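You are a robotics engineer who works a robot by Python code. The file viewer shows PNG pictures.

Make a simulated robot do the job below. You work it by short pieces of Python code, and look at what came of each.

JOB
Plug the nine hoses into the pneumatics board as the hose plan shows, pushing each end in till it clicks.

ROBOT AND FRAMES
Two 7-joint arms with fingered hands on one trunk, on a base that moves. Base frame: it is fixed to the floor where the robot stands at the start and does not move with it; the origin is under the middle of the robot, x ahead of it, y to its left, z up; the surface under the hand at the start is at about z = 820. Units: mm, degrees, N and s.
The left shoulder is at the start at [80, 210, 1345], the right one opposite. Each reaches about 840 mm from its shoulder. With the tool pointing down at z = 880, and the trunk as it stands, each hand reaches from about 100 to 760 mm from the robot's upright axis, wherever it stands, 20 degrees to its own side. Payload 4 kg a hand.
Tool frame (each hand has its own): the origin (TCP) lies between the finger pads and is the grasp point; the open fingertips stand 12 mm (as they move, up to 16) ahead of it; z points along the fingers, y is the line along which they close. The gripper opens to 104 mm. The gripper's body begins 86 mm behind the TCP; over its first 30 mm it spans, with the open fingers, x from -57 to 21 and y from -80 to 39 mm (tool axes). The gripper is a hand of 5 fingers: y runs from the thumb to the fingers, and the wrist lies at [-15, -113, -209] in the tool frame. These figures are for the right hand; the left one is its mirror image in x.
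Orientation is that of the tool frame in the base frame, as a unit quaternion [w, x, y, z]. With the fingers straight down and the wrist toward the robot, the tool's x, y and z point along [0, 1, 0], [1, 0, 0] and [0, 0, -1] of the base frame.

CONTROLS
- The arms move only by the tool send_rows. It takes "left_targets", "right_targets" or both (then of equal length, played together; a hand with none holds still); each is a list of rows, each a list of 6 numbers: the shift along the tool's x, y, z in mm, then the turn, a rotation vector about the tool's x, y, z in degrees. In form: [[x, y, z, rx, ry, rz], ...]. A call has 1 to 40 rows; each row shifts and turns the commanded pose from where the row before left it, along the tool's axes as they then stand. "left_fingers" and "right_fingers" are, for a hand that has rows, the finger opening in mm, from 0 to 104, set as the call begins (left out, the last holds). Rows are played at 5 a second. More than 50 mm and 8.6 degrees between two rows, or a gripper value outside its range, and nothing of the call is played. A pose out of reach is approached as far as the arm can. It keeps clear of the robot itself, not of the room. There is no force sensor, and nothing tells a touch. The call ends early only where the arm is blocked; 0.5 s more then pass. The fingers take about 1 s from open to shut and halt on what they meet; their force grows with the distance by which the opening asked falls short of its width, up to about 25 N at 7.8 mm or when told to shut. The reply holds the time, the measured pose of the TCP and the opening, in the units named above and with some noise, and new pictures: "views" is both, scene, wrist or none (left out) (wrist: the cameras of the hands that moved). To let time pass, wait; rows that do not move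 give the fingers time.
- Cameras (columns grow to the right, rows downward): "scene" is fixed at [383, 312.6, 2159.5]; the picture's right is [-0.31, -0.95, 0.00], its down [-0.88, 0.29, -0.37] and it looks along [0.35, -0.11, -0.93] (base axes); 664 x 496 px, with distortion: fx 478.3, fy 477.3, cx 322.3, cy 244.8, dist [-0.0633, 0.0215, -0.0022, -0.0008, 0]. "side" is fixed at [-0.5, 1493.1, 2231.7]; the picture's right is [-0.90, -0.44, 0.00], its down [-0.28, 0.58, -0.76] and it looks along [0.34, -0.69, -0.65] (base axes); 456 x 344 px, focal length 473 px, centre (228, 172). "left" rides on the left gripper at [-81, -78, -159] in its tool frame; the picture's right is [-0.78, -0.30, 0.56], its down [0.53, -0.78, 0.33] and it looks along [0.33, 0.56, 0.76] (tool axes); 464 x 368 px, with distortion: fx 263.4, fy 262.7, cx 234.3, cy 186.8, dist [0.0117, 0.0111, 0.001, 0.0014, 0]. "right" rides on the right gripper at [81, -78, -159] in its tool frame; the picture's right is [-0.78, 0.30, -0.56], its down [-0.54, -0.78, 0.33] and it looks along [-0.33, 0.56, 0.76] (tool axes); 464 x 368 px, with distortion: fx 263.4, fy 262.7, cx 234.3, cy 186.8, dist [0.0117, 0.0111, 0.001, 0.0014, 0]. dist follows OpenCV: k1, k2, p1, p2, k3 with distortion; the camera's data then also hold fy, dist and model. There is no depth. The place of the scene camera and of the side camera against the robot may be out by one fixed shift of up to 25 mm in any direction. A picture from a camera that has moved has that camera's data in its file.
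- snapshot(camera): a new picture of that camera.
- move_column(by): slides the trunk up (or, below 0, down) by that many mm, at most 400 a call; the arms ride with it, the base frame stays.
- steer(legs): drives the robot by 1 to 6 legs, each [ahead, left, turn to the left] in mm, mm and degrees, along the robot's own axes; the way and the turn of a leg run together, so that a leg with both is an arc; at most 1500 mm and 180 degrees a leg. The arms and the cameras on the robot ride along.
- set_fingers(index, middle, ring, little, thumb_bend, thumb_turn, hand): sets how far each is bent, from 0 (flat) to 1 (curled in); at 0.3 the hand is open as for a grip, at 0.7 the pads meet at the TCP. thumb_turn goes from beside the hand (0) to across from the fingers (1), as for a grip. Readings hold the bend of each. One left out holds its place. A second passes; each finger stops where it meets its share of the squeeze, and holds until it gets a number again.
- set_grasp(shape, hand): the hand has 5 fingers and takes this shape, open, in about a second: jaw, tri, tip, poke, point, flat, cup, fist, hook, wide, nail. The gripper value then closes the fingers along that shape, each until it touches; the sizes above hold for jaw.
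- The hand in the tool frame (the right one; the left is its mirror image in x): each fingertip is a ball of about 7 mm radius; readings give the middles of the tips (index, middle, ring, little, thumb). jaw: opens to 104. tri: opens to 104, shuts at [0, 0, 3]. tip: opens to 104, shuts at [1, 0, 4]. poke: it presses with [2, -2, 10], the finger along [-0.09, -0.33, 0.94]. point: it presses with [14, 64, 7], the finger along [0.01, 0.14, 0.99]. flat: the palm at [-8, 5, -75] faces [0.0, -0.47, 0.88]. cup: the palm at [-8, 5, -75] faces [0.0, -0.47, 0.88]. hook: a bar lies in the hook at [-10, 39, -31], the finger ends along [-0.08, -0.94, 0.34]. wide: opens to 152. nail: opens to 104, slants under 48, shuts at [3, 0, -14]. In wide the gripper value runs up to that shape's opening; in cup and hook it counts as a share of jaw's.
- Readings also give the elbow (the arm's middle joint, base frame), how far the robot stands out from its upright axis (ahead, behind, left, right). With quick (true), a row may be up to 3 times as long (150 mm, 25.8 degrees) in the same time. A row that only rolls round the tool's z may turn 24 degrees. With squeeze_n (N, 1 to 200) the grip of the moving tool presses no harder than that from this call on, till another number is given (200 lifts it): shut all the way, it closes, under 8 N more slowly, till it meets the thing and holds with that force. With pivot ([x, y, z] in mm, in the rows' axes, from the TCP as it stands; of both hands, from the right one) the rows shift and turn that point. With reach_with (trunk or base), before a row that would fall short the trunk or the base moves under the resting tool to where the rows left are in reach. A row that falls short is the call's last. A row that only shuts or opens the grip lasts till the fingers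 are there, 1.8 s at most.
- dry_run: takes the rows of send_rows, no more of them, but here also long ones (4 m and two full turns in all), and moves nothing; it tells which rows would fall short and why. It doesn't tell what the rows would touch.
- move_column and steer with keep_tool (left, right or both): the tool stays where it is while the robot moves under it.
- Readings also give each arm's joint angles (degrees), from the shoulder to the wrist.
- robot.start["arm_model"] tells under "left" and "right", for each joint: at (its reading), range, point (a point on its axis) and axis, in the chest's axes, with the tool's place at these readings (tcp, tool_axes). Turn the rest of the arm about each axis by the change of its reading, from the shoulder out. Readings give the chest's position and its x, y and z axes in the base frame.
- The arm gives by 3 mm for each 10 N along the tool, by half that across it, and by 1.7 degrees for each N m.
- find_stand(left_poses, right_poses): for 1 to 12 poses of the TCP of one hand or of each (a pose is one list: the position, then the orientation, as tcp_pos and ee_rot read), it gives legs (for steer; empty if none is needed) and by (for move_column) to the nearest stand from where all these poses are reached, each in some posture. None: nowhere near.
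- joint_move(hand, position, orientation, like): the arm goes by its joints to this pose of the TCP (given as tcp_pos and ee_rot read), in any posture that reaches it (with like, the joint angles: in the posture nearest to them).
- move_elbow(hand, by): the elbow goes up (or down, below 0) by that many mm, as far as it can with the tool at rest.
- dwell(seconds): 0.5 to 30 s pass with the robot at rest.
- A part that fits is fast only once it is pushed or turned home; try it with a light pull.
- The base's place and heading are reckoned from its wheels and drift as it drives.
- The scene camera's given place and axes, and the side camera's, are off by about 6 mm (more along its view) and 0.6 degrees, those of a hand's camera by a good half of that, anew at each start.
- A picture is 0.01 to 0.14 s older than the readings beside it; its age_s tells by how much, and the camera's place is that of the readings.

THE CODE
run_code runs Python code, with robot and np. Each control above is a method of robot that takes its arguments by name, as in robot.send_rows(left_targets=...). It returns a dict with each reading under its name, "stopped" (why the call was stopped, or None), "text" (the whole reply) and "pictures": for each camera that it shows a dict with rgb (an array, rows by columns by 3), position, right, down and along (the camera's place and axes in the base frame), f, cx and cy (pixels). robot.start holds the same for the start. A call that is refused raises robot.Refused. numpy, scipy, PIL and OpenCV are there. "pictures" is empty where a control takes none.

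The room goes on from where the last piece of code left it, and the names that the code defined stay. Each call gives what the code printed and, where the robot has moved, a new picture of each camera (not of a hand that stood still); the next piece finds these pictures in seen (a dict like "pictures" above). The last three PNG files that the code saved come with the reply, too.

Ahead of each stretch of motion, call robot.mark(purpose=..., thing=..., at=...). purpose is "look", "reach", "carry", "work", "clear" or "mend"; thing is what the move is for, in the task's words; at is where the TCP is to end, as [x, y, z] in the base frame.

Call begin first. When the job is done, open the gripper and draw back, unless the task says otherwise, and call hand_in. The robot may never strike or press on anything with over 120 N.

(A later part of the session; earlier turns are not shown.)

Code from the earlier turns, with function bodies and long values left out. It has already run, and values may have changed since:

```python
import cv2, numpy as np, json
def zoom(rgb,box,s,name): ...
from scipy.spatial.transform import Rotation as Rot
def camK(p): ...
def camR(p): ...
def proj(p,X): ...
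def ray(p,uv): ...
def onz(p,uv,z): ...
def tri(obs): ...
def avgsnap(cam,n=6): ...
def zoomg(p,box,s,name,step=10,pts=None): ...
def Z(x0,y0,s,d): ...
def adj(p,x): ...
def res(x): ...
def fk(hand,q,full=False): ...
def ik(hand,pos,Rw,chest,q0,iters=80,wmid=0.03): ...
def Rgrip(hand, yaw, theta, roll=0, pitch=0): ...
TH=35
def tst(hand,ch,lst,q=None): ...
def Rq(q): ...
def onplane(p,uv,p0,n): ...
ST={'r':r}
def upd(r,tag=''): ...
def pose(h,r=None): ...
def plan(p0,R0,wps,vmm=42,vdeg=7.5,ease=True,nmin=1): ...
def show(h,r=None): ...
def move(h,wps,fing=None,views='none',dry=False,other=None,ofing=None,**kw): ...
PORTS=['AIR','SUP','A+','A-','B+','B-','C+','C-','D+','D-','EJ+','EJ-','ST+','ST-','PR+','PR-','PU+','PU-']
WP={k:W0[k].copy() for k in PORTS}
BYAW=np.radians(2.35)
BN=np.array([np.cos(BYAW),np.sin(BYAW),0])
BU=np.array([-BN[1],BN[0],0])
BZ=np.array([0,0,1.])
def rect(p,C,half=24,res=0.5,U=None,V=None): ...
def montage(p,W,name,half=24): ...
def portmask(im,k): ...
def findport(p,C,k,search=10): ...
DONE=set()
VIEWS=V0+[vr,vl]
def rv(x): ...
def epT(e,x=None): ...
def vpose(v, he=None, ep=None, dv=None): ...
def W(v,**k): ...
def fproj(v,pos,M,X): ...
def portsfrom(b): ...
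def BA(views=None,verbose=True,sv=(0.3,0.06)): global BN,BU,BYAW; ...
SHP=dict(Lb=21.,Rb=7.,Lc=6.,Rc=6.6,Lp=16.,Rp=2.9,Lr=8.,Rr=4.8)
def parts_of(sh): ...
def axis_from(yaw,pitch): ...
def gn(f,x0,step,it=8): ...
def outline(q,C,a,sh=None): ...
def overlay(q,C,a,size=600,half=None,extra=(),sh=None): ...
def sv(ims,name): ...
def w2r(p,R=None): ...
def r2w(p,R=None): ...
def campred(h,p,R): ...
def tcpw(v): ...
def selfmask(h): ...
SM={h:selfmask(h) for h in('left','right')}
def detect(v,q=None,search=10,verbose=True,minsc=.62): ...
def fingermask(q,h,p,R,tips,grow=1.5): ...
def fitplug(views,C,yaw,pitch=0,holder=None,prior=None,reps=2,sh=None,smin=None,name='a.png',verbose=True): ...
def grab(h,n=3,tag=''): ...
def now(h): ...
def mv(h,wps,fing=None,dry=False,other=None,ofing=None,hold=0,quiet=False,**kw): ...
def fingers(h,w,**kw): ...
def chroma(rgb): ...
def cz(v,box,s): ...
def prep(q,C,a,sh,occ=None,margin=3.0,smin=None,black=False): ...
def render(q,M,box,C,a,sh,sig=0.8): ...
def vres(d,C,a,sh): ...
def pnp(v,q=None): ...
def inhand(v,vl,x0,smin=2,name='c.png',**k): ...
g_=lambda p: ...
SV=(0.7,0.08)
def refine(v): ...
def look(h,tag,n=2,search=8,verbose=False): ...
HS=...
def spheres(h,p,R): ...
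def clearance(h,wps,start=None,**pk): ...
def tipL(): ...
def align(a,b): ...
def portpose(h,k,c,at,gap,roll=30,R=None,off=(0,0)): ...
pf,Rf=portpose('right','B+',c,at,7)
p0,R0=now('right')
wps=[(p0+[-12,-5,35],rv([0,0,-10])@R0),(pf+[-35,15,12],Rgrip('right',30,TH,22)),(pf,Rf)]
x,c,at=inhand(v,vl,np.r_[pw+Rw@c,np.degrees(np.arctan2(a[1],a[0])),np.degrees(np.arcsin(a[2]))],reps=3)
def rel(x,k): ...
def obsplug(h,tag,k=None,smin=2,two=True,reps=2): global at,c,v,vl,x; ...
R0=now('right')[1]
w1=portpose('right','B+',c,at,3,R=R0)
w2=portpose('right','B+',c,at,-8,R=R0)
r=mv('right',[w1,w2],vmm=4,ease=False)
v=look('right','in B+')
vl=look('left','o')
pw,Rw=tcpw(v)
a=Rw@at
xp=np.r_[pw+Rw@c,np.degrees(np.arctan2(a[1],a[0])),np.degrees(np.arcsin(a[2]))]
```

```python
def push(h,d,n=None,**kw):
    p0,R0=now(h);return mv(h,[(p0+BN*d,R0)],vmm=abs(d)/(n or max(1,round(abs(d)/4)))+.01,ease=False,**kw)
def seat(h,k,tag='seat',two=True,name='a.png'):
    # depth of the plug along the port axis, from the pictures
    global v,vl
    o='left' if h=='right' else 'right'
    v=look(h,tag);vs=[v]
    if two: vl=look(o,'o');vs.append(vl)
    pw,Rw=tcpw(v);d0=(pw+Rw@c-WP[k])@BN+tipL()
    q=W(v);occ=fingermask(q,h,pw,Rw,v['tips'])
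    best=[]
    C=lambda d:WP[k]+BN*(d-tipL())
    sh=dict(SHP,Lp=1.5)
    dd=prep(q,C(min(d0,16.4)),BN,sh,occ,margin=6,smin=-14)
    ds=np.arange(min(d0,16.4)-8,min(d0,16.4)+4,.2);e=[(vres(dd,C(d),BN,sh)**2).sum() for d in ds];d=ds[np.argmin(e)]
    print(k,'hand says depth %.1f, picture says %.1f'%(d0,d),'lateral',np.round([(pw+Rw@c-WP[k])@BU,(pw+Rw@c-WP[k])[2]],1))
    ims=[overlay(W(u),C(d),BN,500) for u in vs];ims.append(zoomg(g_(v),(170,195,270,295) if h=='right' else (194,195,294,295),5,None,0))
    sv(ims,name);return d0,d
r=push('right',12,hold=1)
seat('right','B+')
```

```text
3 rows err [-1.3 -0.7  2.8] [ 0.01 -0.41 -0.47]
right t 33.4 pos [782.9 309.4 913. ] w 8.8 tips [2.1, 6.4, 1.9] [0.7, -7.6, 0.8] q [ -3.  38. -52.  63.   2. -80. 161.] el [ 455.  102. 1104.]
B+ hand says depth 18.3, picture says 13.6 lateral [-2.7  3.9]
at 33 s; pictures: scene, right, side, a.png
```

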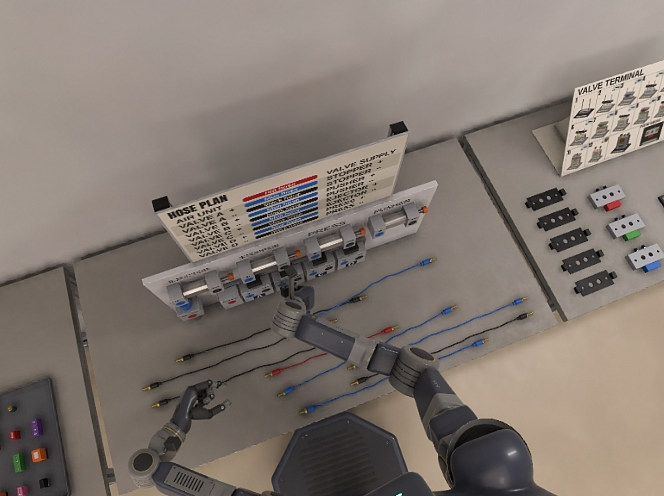

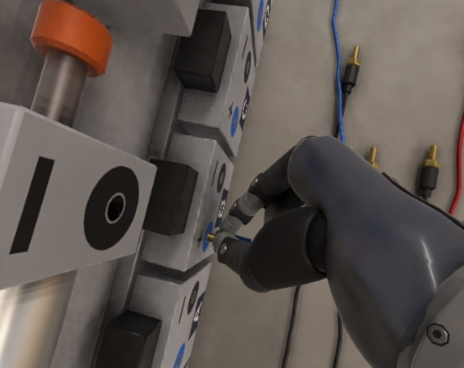

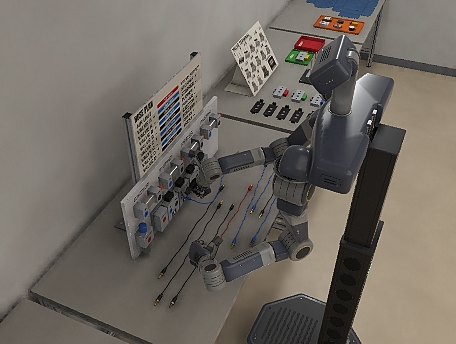

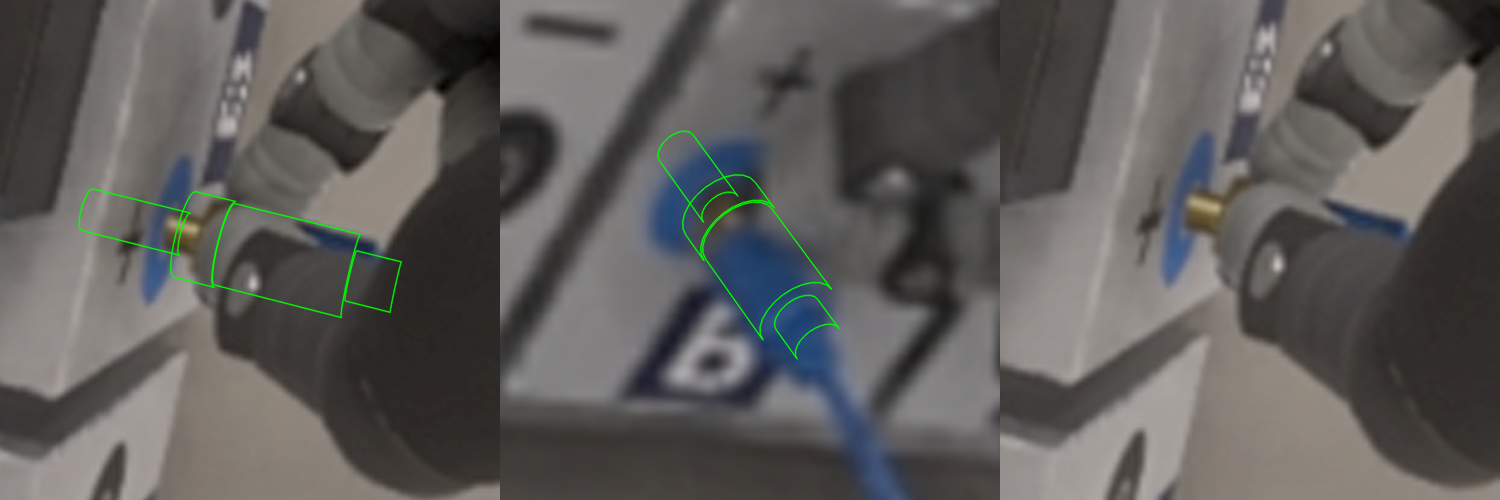

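```python
robot.mark(purpose="mend",thing="blue hose, left end: deeper grip at valve B +",at=list(w2r(WP['B+']-22*BN)))
r=fingers('right',25)
v=look('right','open at B+');vl=look('left','o')
pw,Rw=tcpw(v)
def fitin(k,vs,d0=11,holder=None,name='c.png'):
    # plug standing in a port: depth and tilt about the mouth
    qs=[W(u) for u in vs];occ=[fingermask(q,holder['hand'],*tcpw(holder),holder['tips']) if holder else None for q in qs]
    def CA(y):
        a=axis_from(np.degrees(BYAW)+y[1],y[2]);return WP[k]+y[3]*BU+y[4]*BZ+a*(y[0]-tipL()),a
    y=np.array([d0,0,0,0,0.])
    for rep in range(2):
        sh=dict(SHP,Lp=float(np.clip(16.4-y[0],1.5,16.4)))
        ds=[prep(q,*CA(y),sh,o,margin=4 if rep==0 else 3) for q,o in zip(qs,occ)]
        for d in ds:
            th=np.linspace(0,2*np.pi,24);uv=proj(d['q'],WP[k]+12.5*(np.outer(np.cos(th),BU)+np.outer(np.sin(th),BZ)))-d['box'][:2]
            m=np.zeros(d['mask'].shape,np.uint8);cv2.fillConvexPoly(m,np.round(uv).astype(np.int32),1)
            gold=render(d['q'],d['M'],d['box'],*CA(y),sh).sum(0)>0.9
            d['mask']&=(m==0)|gold
        y,r0,sd=gn(lambda y:np.concatenate([vres(d,*CA(y),sh)/20 for d in ds]+[y[3:]/.4,y[1:3]/5]),y,[.25,1,1,.25,.25])
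    print(k,'depth %.1f yaw %.1f pitch %.1f'%tuple(y[:3]),np.round(y[3:],1),'sd',np.round(sd[:3],1))
    if name: sv([overlay(q,*CA(y),500,sh=sh) for q in qs]+[overlay(q,CA(y)[0],BN,500,sh={kk:1e-3 for kk in sh}) for q in qs[:1]],name)
    return y,CA(y)
y,(Cp,ap)=fitin('B+',[v,vl],holder=v);print(Rw.T@(Cp-pw))
```

```text
right t 34.7 pos [785.6 309.9 912.2] w 27.2 tips [-0.1, 20.2, 3.8] [-0.4, -21.5, 3.4] q [ -3.  38. -53.  62.   2. -79. 161.] el [ 457.  100. 1102.]
B+ depth 10.3 yaw -2.7 pitch 0.7 [-0.7 -0.4] sd [0.1 0.3 0.7]
[-10.77030576  -0.53588604   1.99251571]
at 35 s; pictures: scene, right, side, c.png
```

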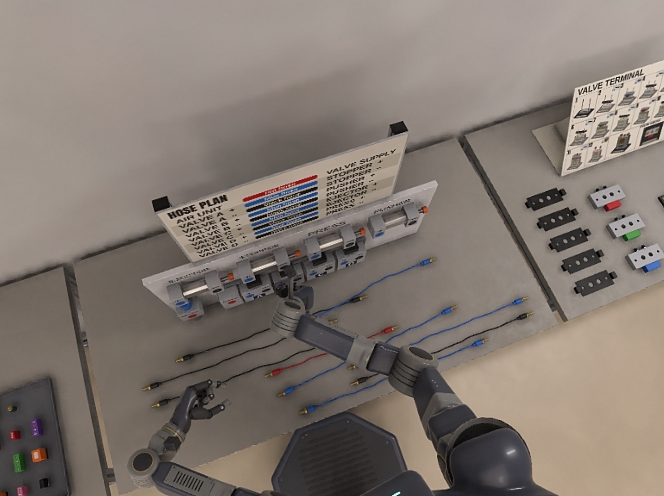

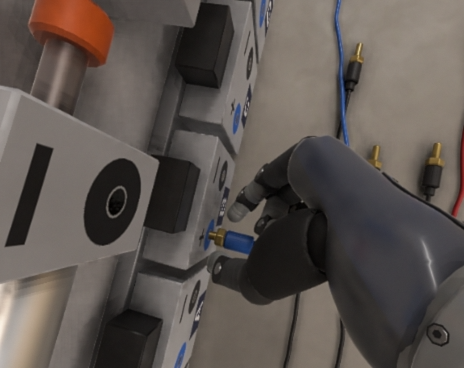

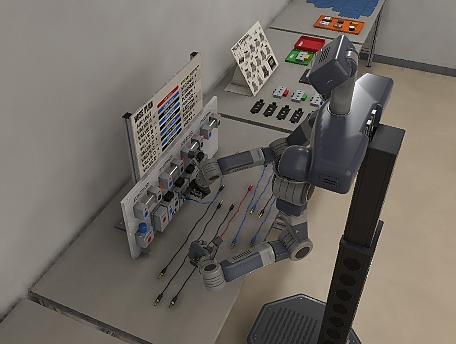

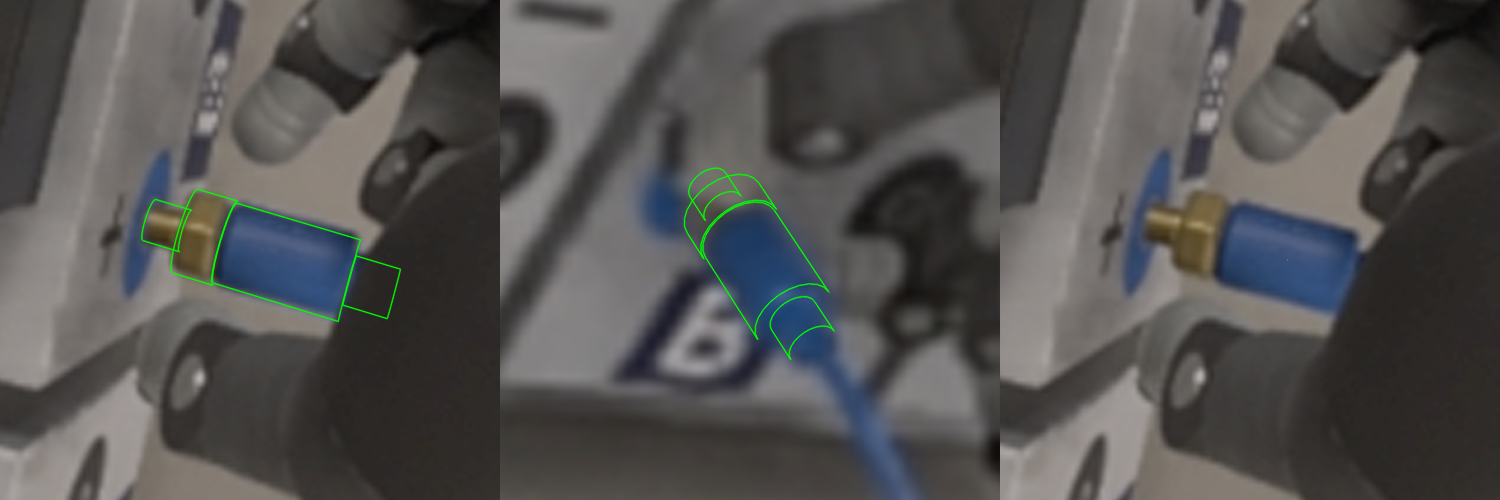

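```python
def deepc(h,th=TH,up=5,s=1):
    sg=1 if h=='right' else -1;t=np.radians(th);a=np.array([sg*np.cos(t),0,np.sin(t)]);d=np.array([-sg*np.sin(t),0,np.cos(t)])
    return np.array([0,-0.7,3.6])-up*d+s*a,a
c,at=deepc('right')
R0=now('right')[1]
w=portpose('right','B+',c,at,-y[0],R=R0)
clearance('right',[w])
r=mv('right',[w],vmm=7,ease=False)
r=fingers('right',0,squeeze_n=25)
print(r['right_bend'])
v=look('right','deep');vl=look('left','o');pw,Rw=tcpw(v)
y,(Cp,ap)=fitin('B+',[v,vl],holder=v);print(Rw.T@(Cp-pw),c)
```

```text
clear: board (np.float64(15.5), 0, 4) table 68 other hand 200
3 rows err [-0.7  1.3 -0.1] [-0.05 -0.2  -0.2 ]
right t 35.8 pos [773.9 315.8 903. ] w 27.1 tips [-0.1, 20.2, 3.8] [-0.4, -21.5, 3.4] q [ -2.  36. -54.  64.  -0. -78. 160.] el [ 448.   97. 1097.]
right t 38.0 pos [773.8 316.2 902.8] w 10.4 tips [4.2, 10.8, 3.6] [0.2, -8.2, 1.2] q [ -2.  36. -54.  64.  -0. -78. 160.] el [ 450.   95. 1097.]
[0.68, 1.0, 1.0, 1.0, 0.67, 1.0]
B+ depth -2.0 yaw 4.9 pitch -28.8 [1.6 0.6] sd [0.2 0.3 0.4]
[ 12.03608122  -7.79870135 -20.050506  ] [ 3.68703423 -0.7         0.07781621]
at 38 s; pictures: scene, right, side, c.png
```

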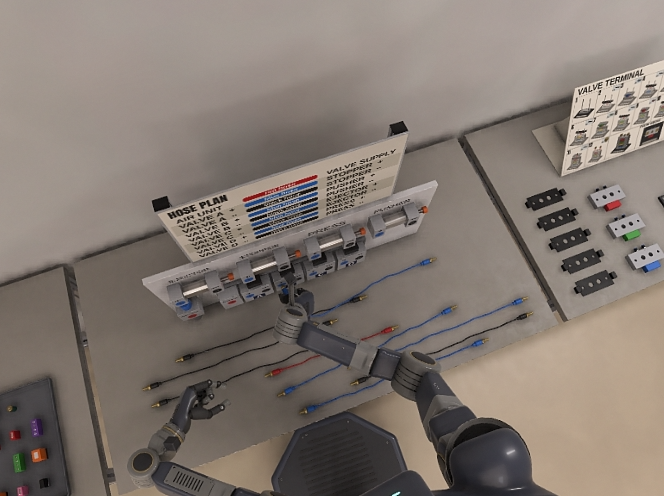

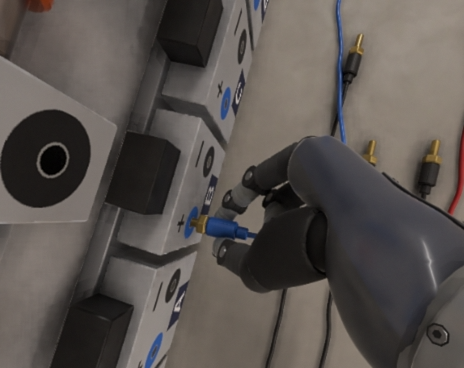

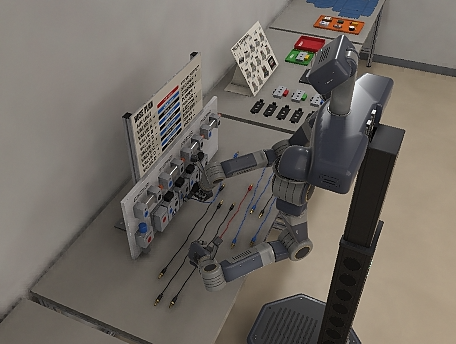

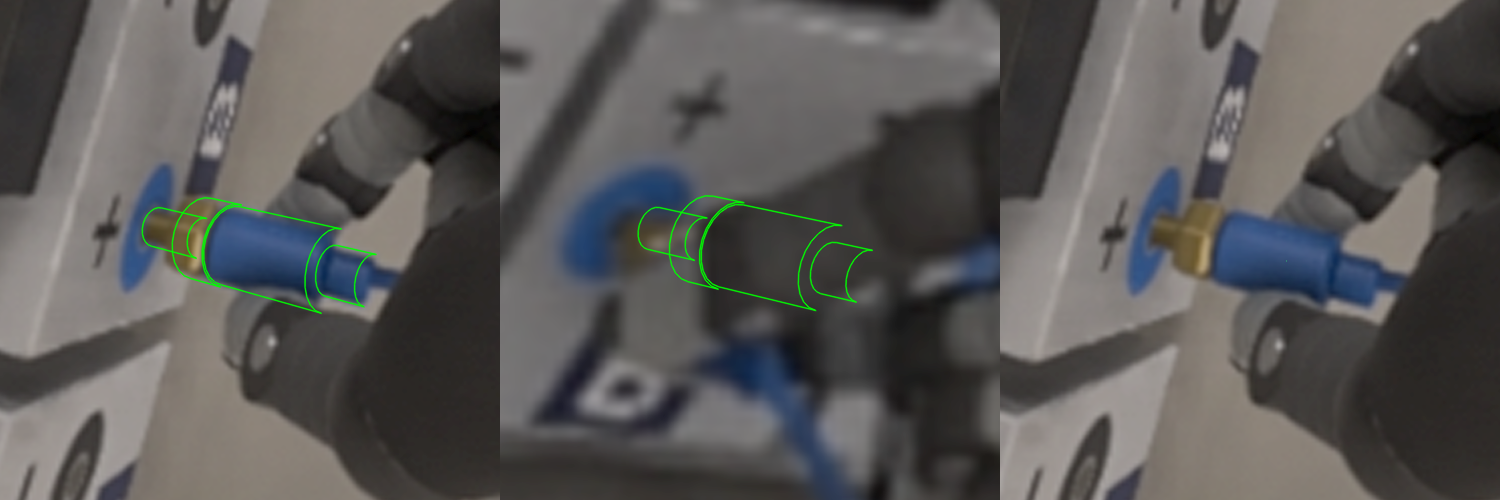

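```python
robot.mark(purpose="work",thing="blue hose, left end, home in valve B +",at=list(w2r(WP['B+']-17*BN)))
def depth(h,k,tag='seat',name='a.png',n=2):
    global v
    v=look(h,tag,n);pw,Rw=tcpw(v);d0=(pw+Rw@c-WP[k])@BN+tipL()
    q=W(v);occ=fingermask(q,h,pw,Rw,v['tips']);C=lambda d:WP[k]+BN*(d-tipL());sh=dict(SHP,Lp=1.0)
    dd=prep(q,C(12),BN,dict(sh,Lb=32),occ,margin=4)
    th=np.linspace(0,2*np.pi,24);uv=proj(q,WP[k]+12.5*(np.outer(np.cos(th),BU)+np.outer(np.sin(th),BZ)))-dd['box'][:2]
    m=np.zeros(dd['mask'].shape,np.uint8);cv2.fillConvexPoly(m,np.round(uv).astype(np.int32),1);dd['mask']&=(m==0)
    ds=np.arange(4,19,.2);e=[(vres(dd,C(d),BN,sh)**2).sum() for d in ds];d=ds[np.argmin(e)]
    print(k,'hand says depth %.1f, picture says %.1f'%(d0,d),'lateral',np.round([(pw+Rw@c-WP[k])@BU,(pw+Rw@c-WP[k])[2]],1),list(v['obs']))
    sv([overlay(q,C(d),BN,600,sh=sh),overlay(q,C(d),BN,600,sh={kk:1e-3 for kk in sh})],name);return d0,d
depth('right','B+',name='b.png')
r=push('right',9,n=2,hold=1)
depth('right','B+')
```

```text
B+ hand says depth 8.8, picture says 10.4 lateral [ 2.  -5.7] ['A-']
2 rows err [-4.6 -0.1  4.1] [-0.01 -0.32  0.12]
right t 38.9 pos [777.3 316.7 901.6] w 7.8 tips [1.3, 9.0, 2.4] [-4.7, -7.5, 1.8] q [ -3.  37. -53.  62.   1. -77. 160.] el [ 448.   98. 1100.]
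B+ hand says depth 12.8, picture says 10.4 lateral [ 0.7 -1.6] ['A-', 'B+', 'B-', 'C+', 'C-', 'ST-']
at 39 s; pictures: scene, right, side, b.png, a.png
```

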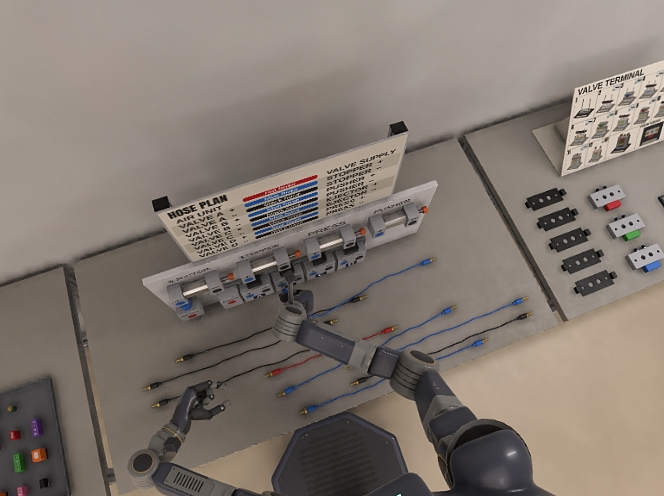

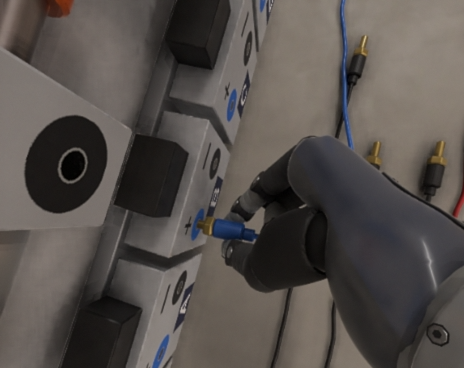

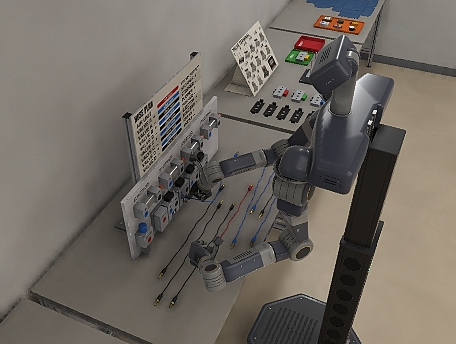

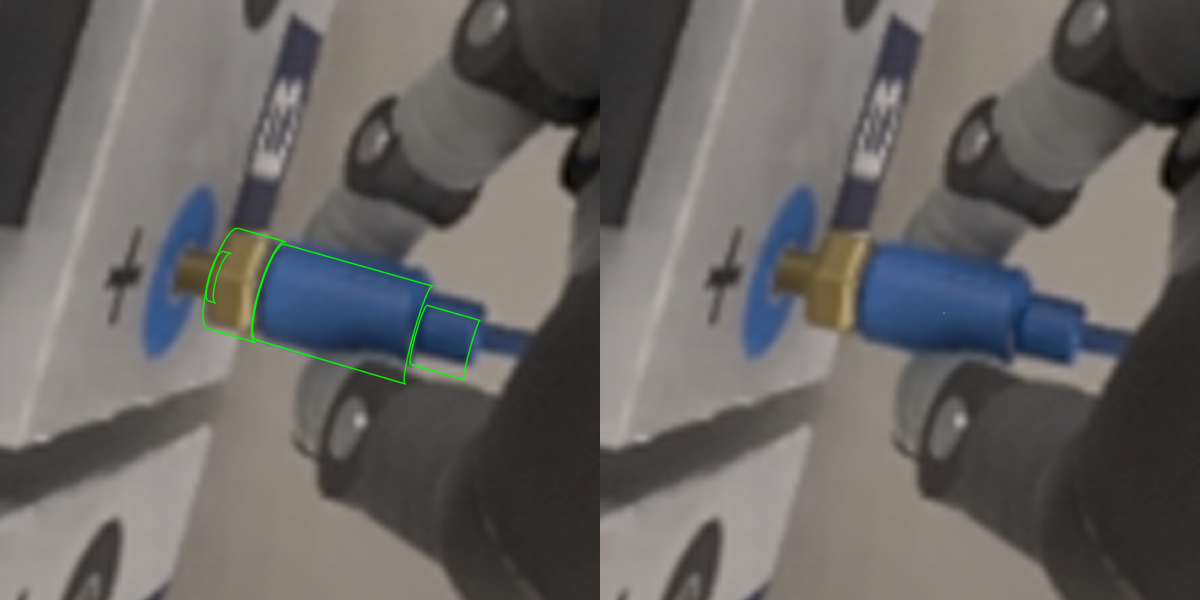

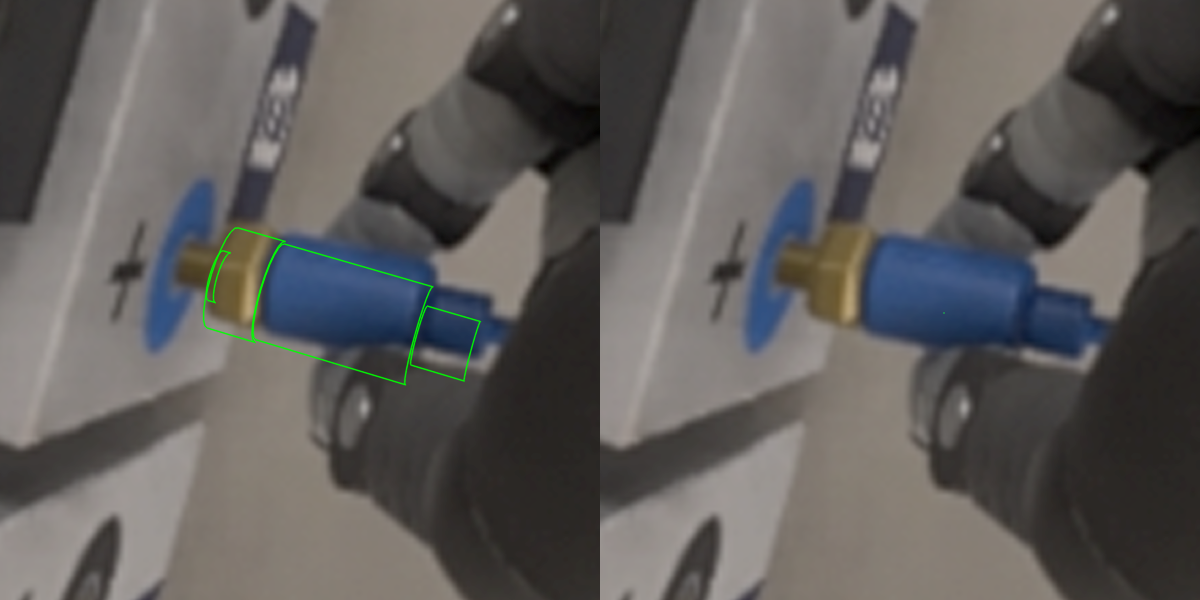

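```python
def detect(v,q=None,search=10,verbose=True,minsc=.62,skip=()):
    q=q or v; v['obs']={};th=np.linspace(0,2*np.pi,16)
    for k in PORTS:
        if k in DONE or k in skip: continue
        w=WP[k]-q['position']
        if w@BN/np.linalg.norm(w)<0.13: continue
        o=findport(q,WP[k],k,search)
        if o is None: continue
        C=WP[k]-o[3][0]*BU-o[3][1]*BZ
        uv=np.round(proj(q,C+12.5*(np.outer(np.cos(th),BU)+np.outer(np.sin(th),BZ)))).astype(int)
        if (uv<0).any() or (uv[:,0]>463).any() or (uv[:,1]>367).any() or SM[v['hand']][uv[:,1],uv[:,0]].any(): continue
        ok=o[1]>minsc and 10.3<o[2]<12.4 and np.linalg.norm(o[0]-proj(q,WP[k])[0])<2.0+700/np.linalg.norm(w)
        if verbose: print(k,'%.2f r%.1f'%(o[1],o[2]),np.round(o[3],1),'' if ok else 'X',end=' | ')
        if ok: v['obs'][k]=o[0]
    if verbose: print()
DONE.add('B+')
for u in VIEWS[-12:]:
    if u['hand']=='right':
        u['obs'].pop('B+',None);refine(u);print(u['tag'],list(u['obs']),np.round(u['dv'],2),round(u.get('res',0),2),np.round(tcpw(u)[0]-r2w(u['tcp']),1))
v=look('right','jam',3,search=12,verbose=True);vl=look('left','o',4);print(np.round(v['dv'],2))
y,(Cp,ap)=fitin('B+',[v],d0=10.4,holder=v);pw,Rw=tcpw(v);print(Rw.T@(Cp-pw),v['tips'])
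zoomg(g_(vl),(275,80,345,150),15,'b.png',10,proj(W(vl),[WP['B+']-BN*s for s in(0,12,32,40)]))
```

```text
pre B+ ['A+', 'A-', 'B-', 'C+', 'C-'] [ 0.67 -0.95 -0.17 -0.08 -0.03  0.19] 0.06 [ 0.5  0.1 -0.2]
in B+ ['A-', 'B-', 'C+', 'C-', 'ST-'] [ 0.35 -1.37  0.35 -0.05  0.11  0.06] 0.09 [-0.1 -1.  -0. ]
seat ['A-', 'B-', 'C-', 'ST-'] [-0.36 -2.24 -0.   -0.05  0.1   0.04] 0.12 [ 1.2 -1.1  0.6]
open at B+ ['A-', 'B-', 'C-', 'ST-'] [-0.32 -2.46  0.22 -0.1   0.17  0.02] 0.34 [-0.2  0.3 -1.2]
deep [] [0. 0. 0. 0. 0. 0.] 0 [-2.6  1.6 -4.1]
seat ['A-'] [ 2.32 -0.5   0.16 -0.02 -0.05 -0.02] 0.02 [-0.8  0.3 -5.3]
seat ['A-', 'B-', 'C+', 'C-', 'ST-'] [ 0.56 -2.59  0.15 -0.05  0.15  0.05] 0.08 [-0.2 -1.4 -0. ]
A- 0.99 r11.4 [-2.6 -0.6]  | B- 0.98 r11.4 [-2.8 -0.2]  | C+ 0.86 r11.1 [-2.8 -0. ]  | C- 0.97 r11.2 [-2.4  0.4]  | ST- 0.96 r12.0 [-2.6  0.4]  | 
[ 0.54 -2.58  0.15 -0.05  0.15  0.05]
B+ depth 9.9 yaw 5.8 pitch -2.3 [-0.2 -0.3] sd [0.2 0.5 1.3]
[ 3.40510635  1.06402314 -4.45751079] [[  1.3   9.    2.4]
 [ -8.3  -3.9 -58.5]
 [-25.   -4.3 -64.5]
 [-36.6  -6.  -69.4]
 [ -4.7  -7.5   1.8]]
at 39 s; pictures: c.png, b.png
```

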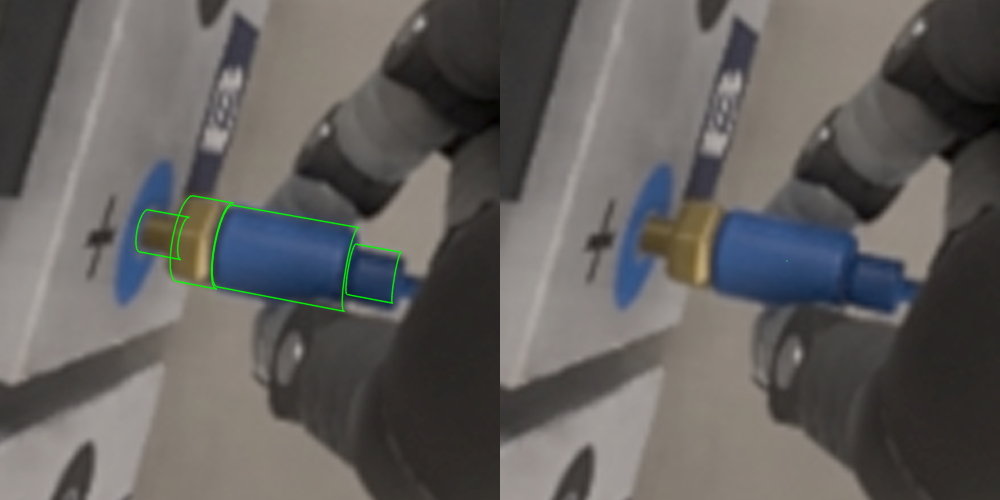

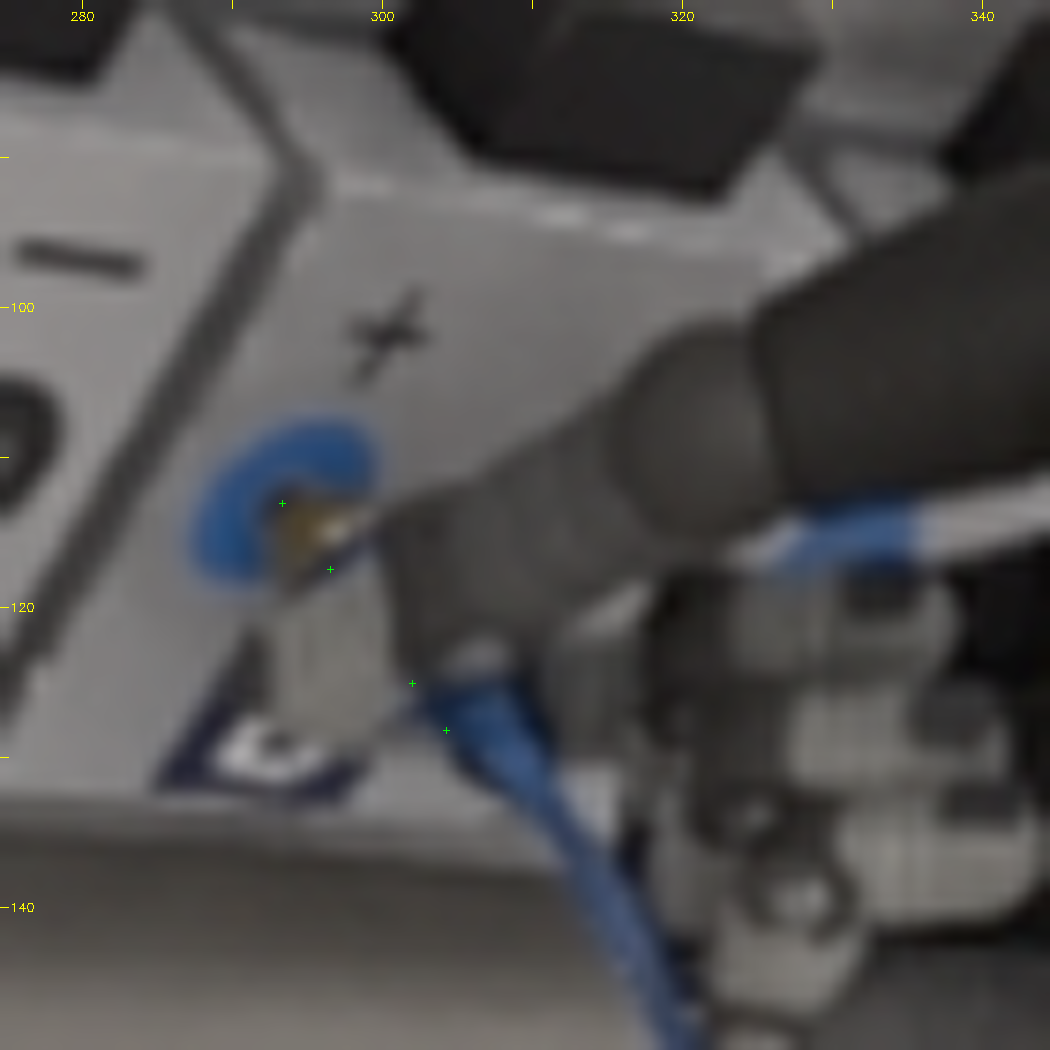

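```python
BA(sv=SV)
p0,R0=now('right')
r=mv('right',[(p0+3*BU+2*BZ,R0)],fing=0,squeeze_n=14,hold=2)
print(r['right_bend'])
depth('right','B+');pw,Rw=tcpw(v)
y,(Cp,ap)=fitin('B+',[v],d0=11,holder=v);print(Rw.T@(Cp-pw))
```

```text
board [ 799.95    2.24  905.71 1035.47    0.02   -0.01] sd [1.07 0.13 0.79 0.74 0.16 0.11]
he L [ 1.46  0.39 -1.01  0.22 -0.02  0.17] [0.88 0.77 0.63 0.08 0.03 0.08]
he R [-2.35  0.86  1.02  0.17 -0.13 -0.4 ] [0.39 0.38 0.72 0.05 0.04 0.09]
ep {1: array([-1.29, -3.47,  0.18])}
  left o 6 rms 0.04 max 0.08 [ 0.64  0.74  0.3   0.   -0.04  0.08]
  right open at B+ 4 rms 0.10 max 0.23 [-0.85 -0.68  0.13 -0.06  0.05 -0.01]
  left o 6 rms 0.04 max 0.08 [-0.63 -0.09 -0.17  0.    0.02 -0.04]
  left o 7 rms 0.03 max 0.07 [-0.54  0.08 -0.16 -0.    0.02 -0.03]
  right seat 1 rms 0.09 max 0.13 [ 2.01  0.92  0.65  0.04 -0.06 -0.01]
  right seat 5 rms 0.05 max 0.09 [ 0.   -0.83  0.07 -0.01  0.03  0.01]
  right jam 5 rms 0.05 max 0.08 [-0.   -0.82  0.07 -0.01  0.03  0.01]
  left o 7 rms 0.04 max 0.10 [-0.07  1.07 -0.49  0.05  0.03  0.07]
1 rows err [ 0.6 -1.4 -3.5] [0.15 0.39 0.01]
right t 40.0 pos [777.4 318.8 900. ] w 6.3 tips [7.3, 10.4, 4.4] [-3.5, -3.5, 1.2] q [ -4.  37. -53.  62.   1. -77. 160.] el [ 451.  102. 1099.]
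[0.67, 1.0, 1.0, 1.0, 0.69, 1.0]
B+ hand says depth 13.3, picture says 10.6 lateral [ 4.9 -3.3] ['A-', 'B-', 'C+', 'C-', 'ST-']
B+ depth 10.6 yaw 4.7 pitch 3.9 [-0.4 -0.3] sd [0.2 0.6 2.3]
[ 4.32930928  4.7715625  -5.31402994]
at 40 s; pictures: scene, right, side, a.png, c.png
```

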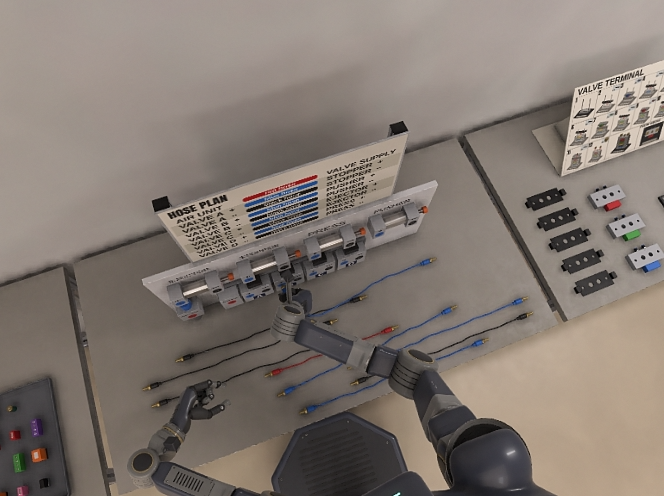

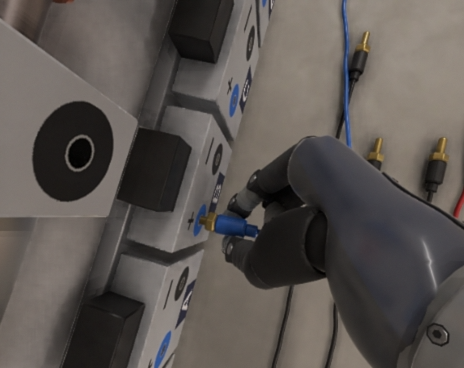

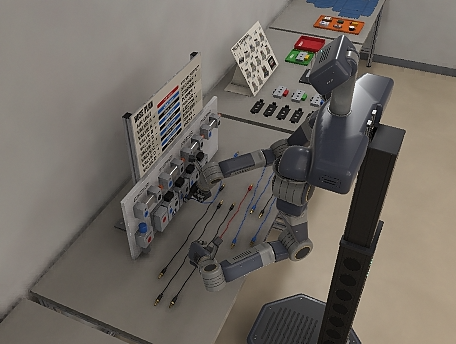

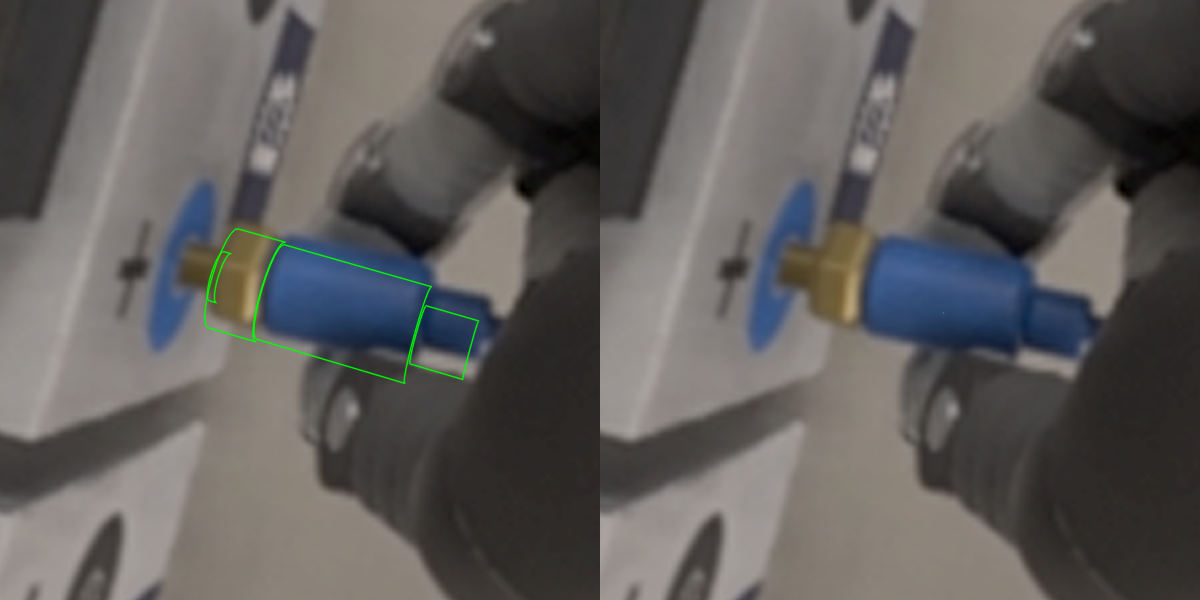

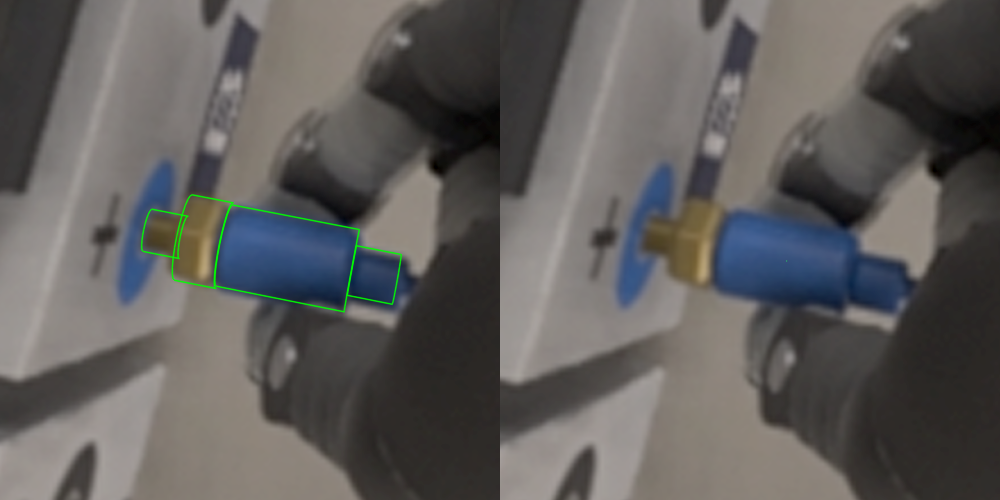

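```python
robot.mark(purpose="mend",thing="blue hose, left end: let go to grip it behind the shoulder",at=list(w2r(WP['B+']-36*BN)))
p0,R0=now('right')
r=mv('right',[(p0-8*BN-2*BU+1*BZ,R0)],fing=24,hold=2)
print(r['right_bend'])
v=look('right','open2',3);vl=look('left','o',3);pw,Rw=tcpw(v)
y,(Cp,ap)=fitin('B+',[v],d0=11,holder=v);print(Rw.T@(Cp-pw))
zoomg(g_(vl),(275,80,345,150),15,'b.png',10,proj(W(vl),[WP['B+']-BN*s for s in(0,12,32,40)]))
```

```text
1 rows err [ 3.7 -2.2  5.7] [ 0.19 -0.87 -0.1 ]
right t 41.7 pos [773.9 316.  907.1] w 24.6 tips [0.4, 18.8, 4.5] [-0.4, -20.4, 3.4] q [ -2.  37. -55.  65.   1. -78. 160.] el [ 450.   94. 1097.]
[0.6, 0.93, 0.95, 0.96, 0.6, 1.0]
B+ depth 10.3 yaw -0.3 pitch 3.6 [-0.3 -0.9] sd [0.1 0.2 0.6]
[1.32891166 4.29726459 3.25019706]
at 42 s; pictures: scene, right, side, c.png, b.png
```

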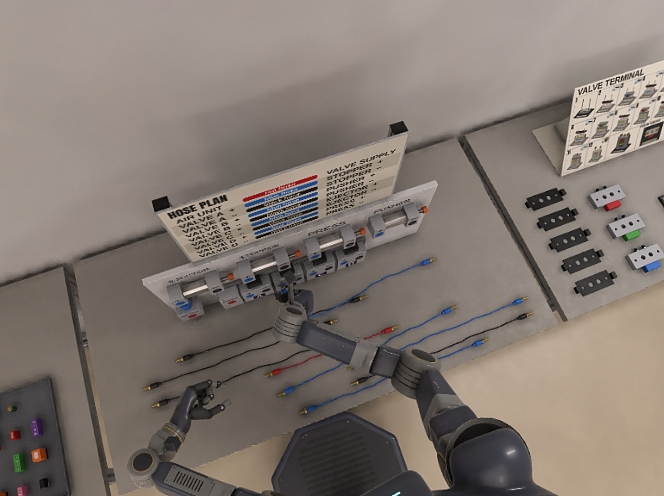

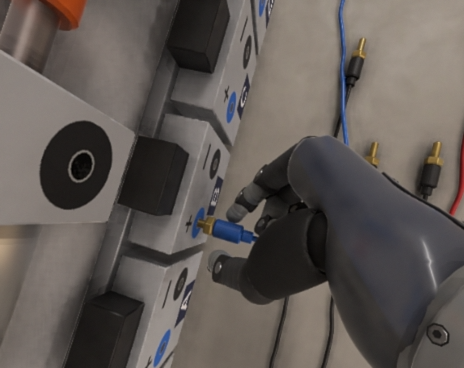

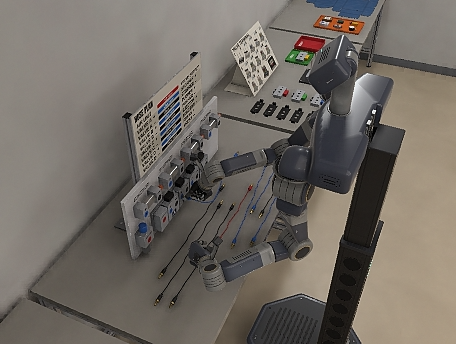

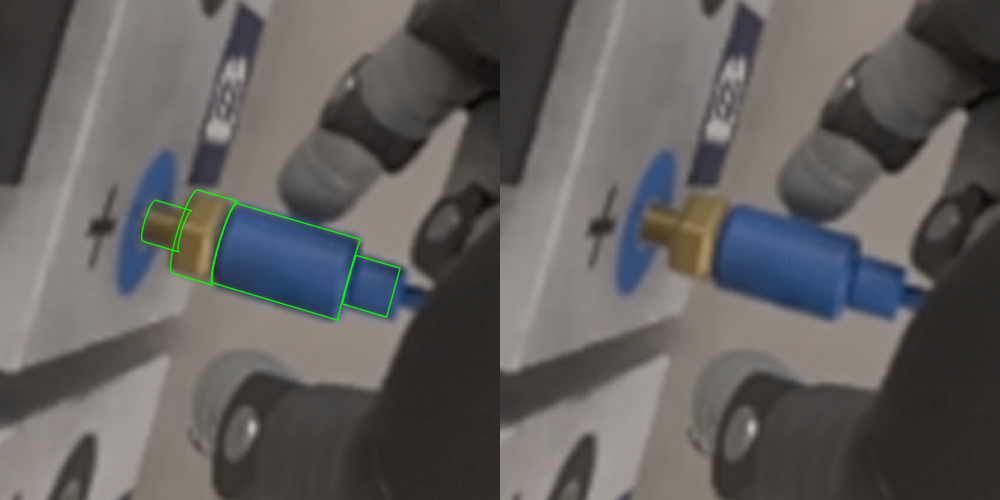

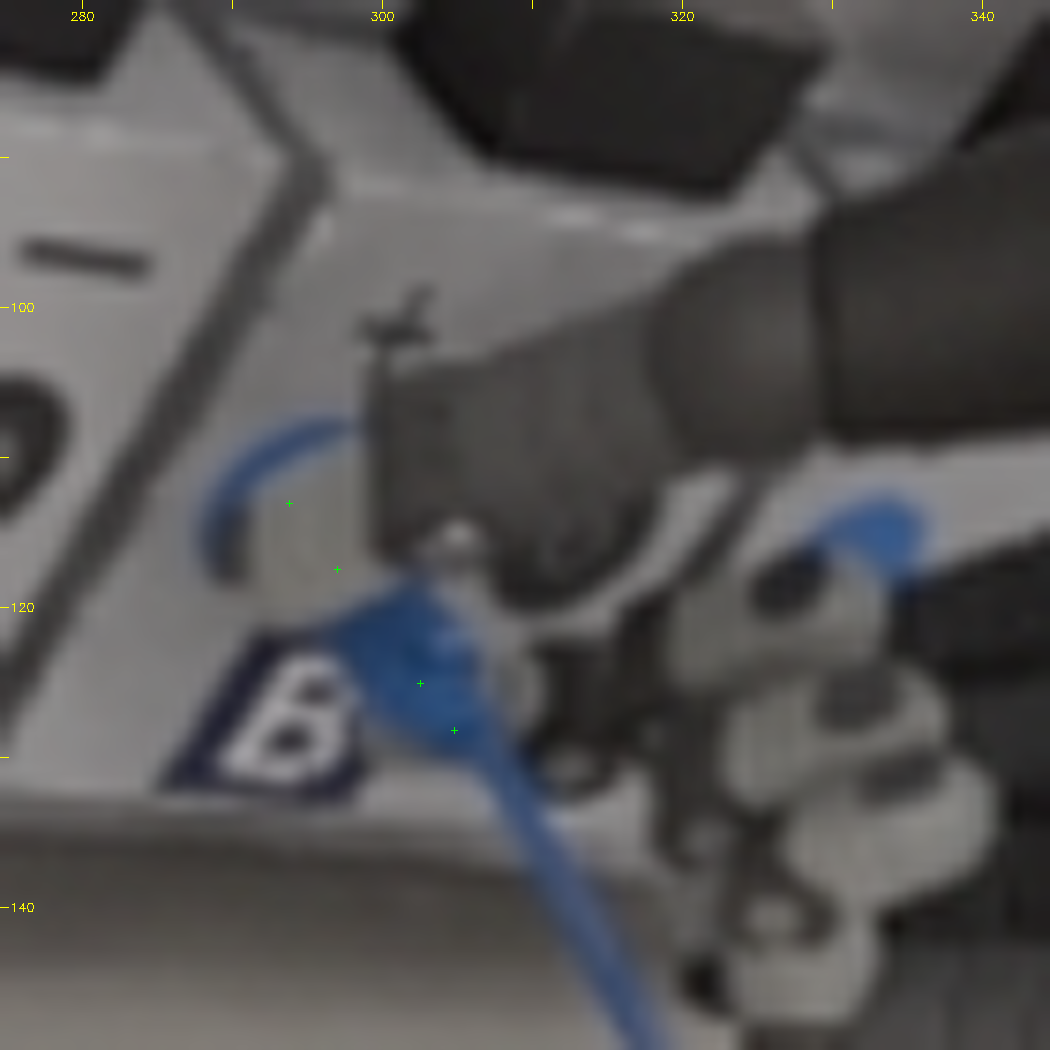

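```python
robot.mark(purpose="work",thing="blue hose, left end: light pull at valve B +",at=list(w2r(WP['B+']-28*BN)))
c,at=deepc('right',up=0,s=0)
R0=now('right')[1]
w=portpose('right','B+',c,at,-10.3,R=R0)
r=mv('right',[w],quiet=True)
r=fingers('right',0,squeeze_n=10);print(r['right_bend'])
r=upd(robot.dwell(seconds=0.5),'dwell');show('right');print(r['right_bend'])
depth('right','B+',name='b.png')
r=push('right',-5,n=2,hold=1)
depth('right','B+')
```

```text
1 rows err [-0.5  0.9  0.4] [ 0.08 -0.1  -0.11]
right t 43.6 pos [776.7 312.5 907.7] w 9.8 tips [2.5, 10.9, 4.0] [1.4, -12.4, 1.6] q [ -1.  36. -55.  65.   1. -78. 160.] el [ 446.   92. 1096.]
[0.66, 0.97, 0.99, 1.0, 0.65, 1.0]
right t 44.1 pos [777.  312.6 907.9] w 10.0 tips [1.4, 11.1, 4.3] [0.4, -13.0, 1.9] q [ -1.  36. -55.  65.   1. -78. 160.] el [ 446.   92. 1096.]
[0.66, 0.99, 1.0, 1.0, 0.65, 1.0]
B+ hand says depth 9.9, picture says 9.8 lateral [ 0.1 -0.6] ['A-', 'B-', 'C+', 'C-', 'ST-']
2 rows err [ 2.1 -0.8 -1.4] [ 0.   -0.15 -0.13]
right t 45.0 pos [773.  312.2 905.9] w 9.9 tips [1.4, 11.1, 4.3] [1.6, -13.4, 3.8] q [ -0.  36. -55.  66.   0. -79. 160.] el [ 445.   94. 1094.]
B+ hand says depth 6.6, picture says 7.2 lateral [ 0.7 -0.5] ['A-', 'B-', 'C+', 'C-', 'ST-']
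at 45 s; pictures: scene, right, side, b.png, a.png
```

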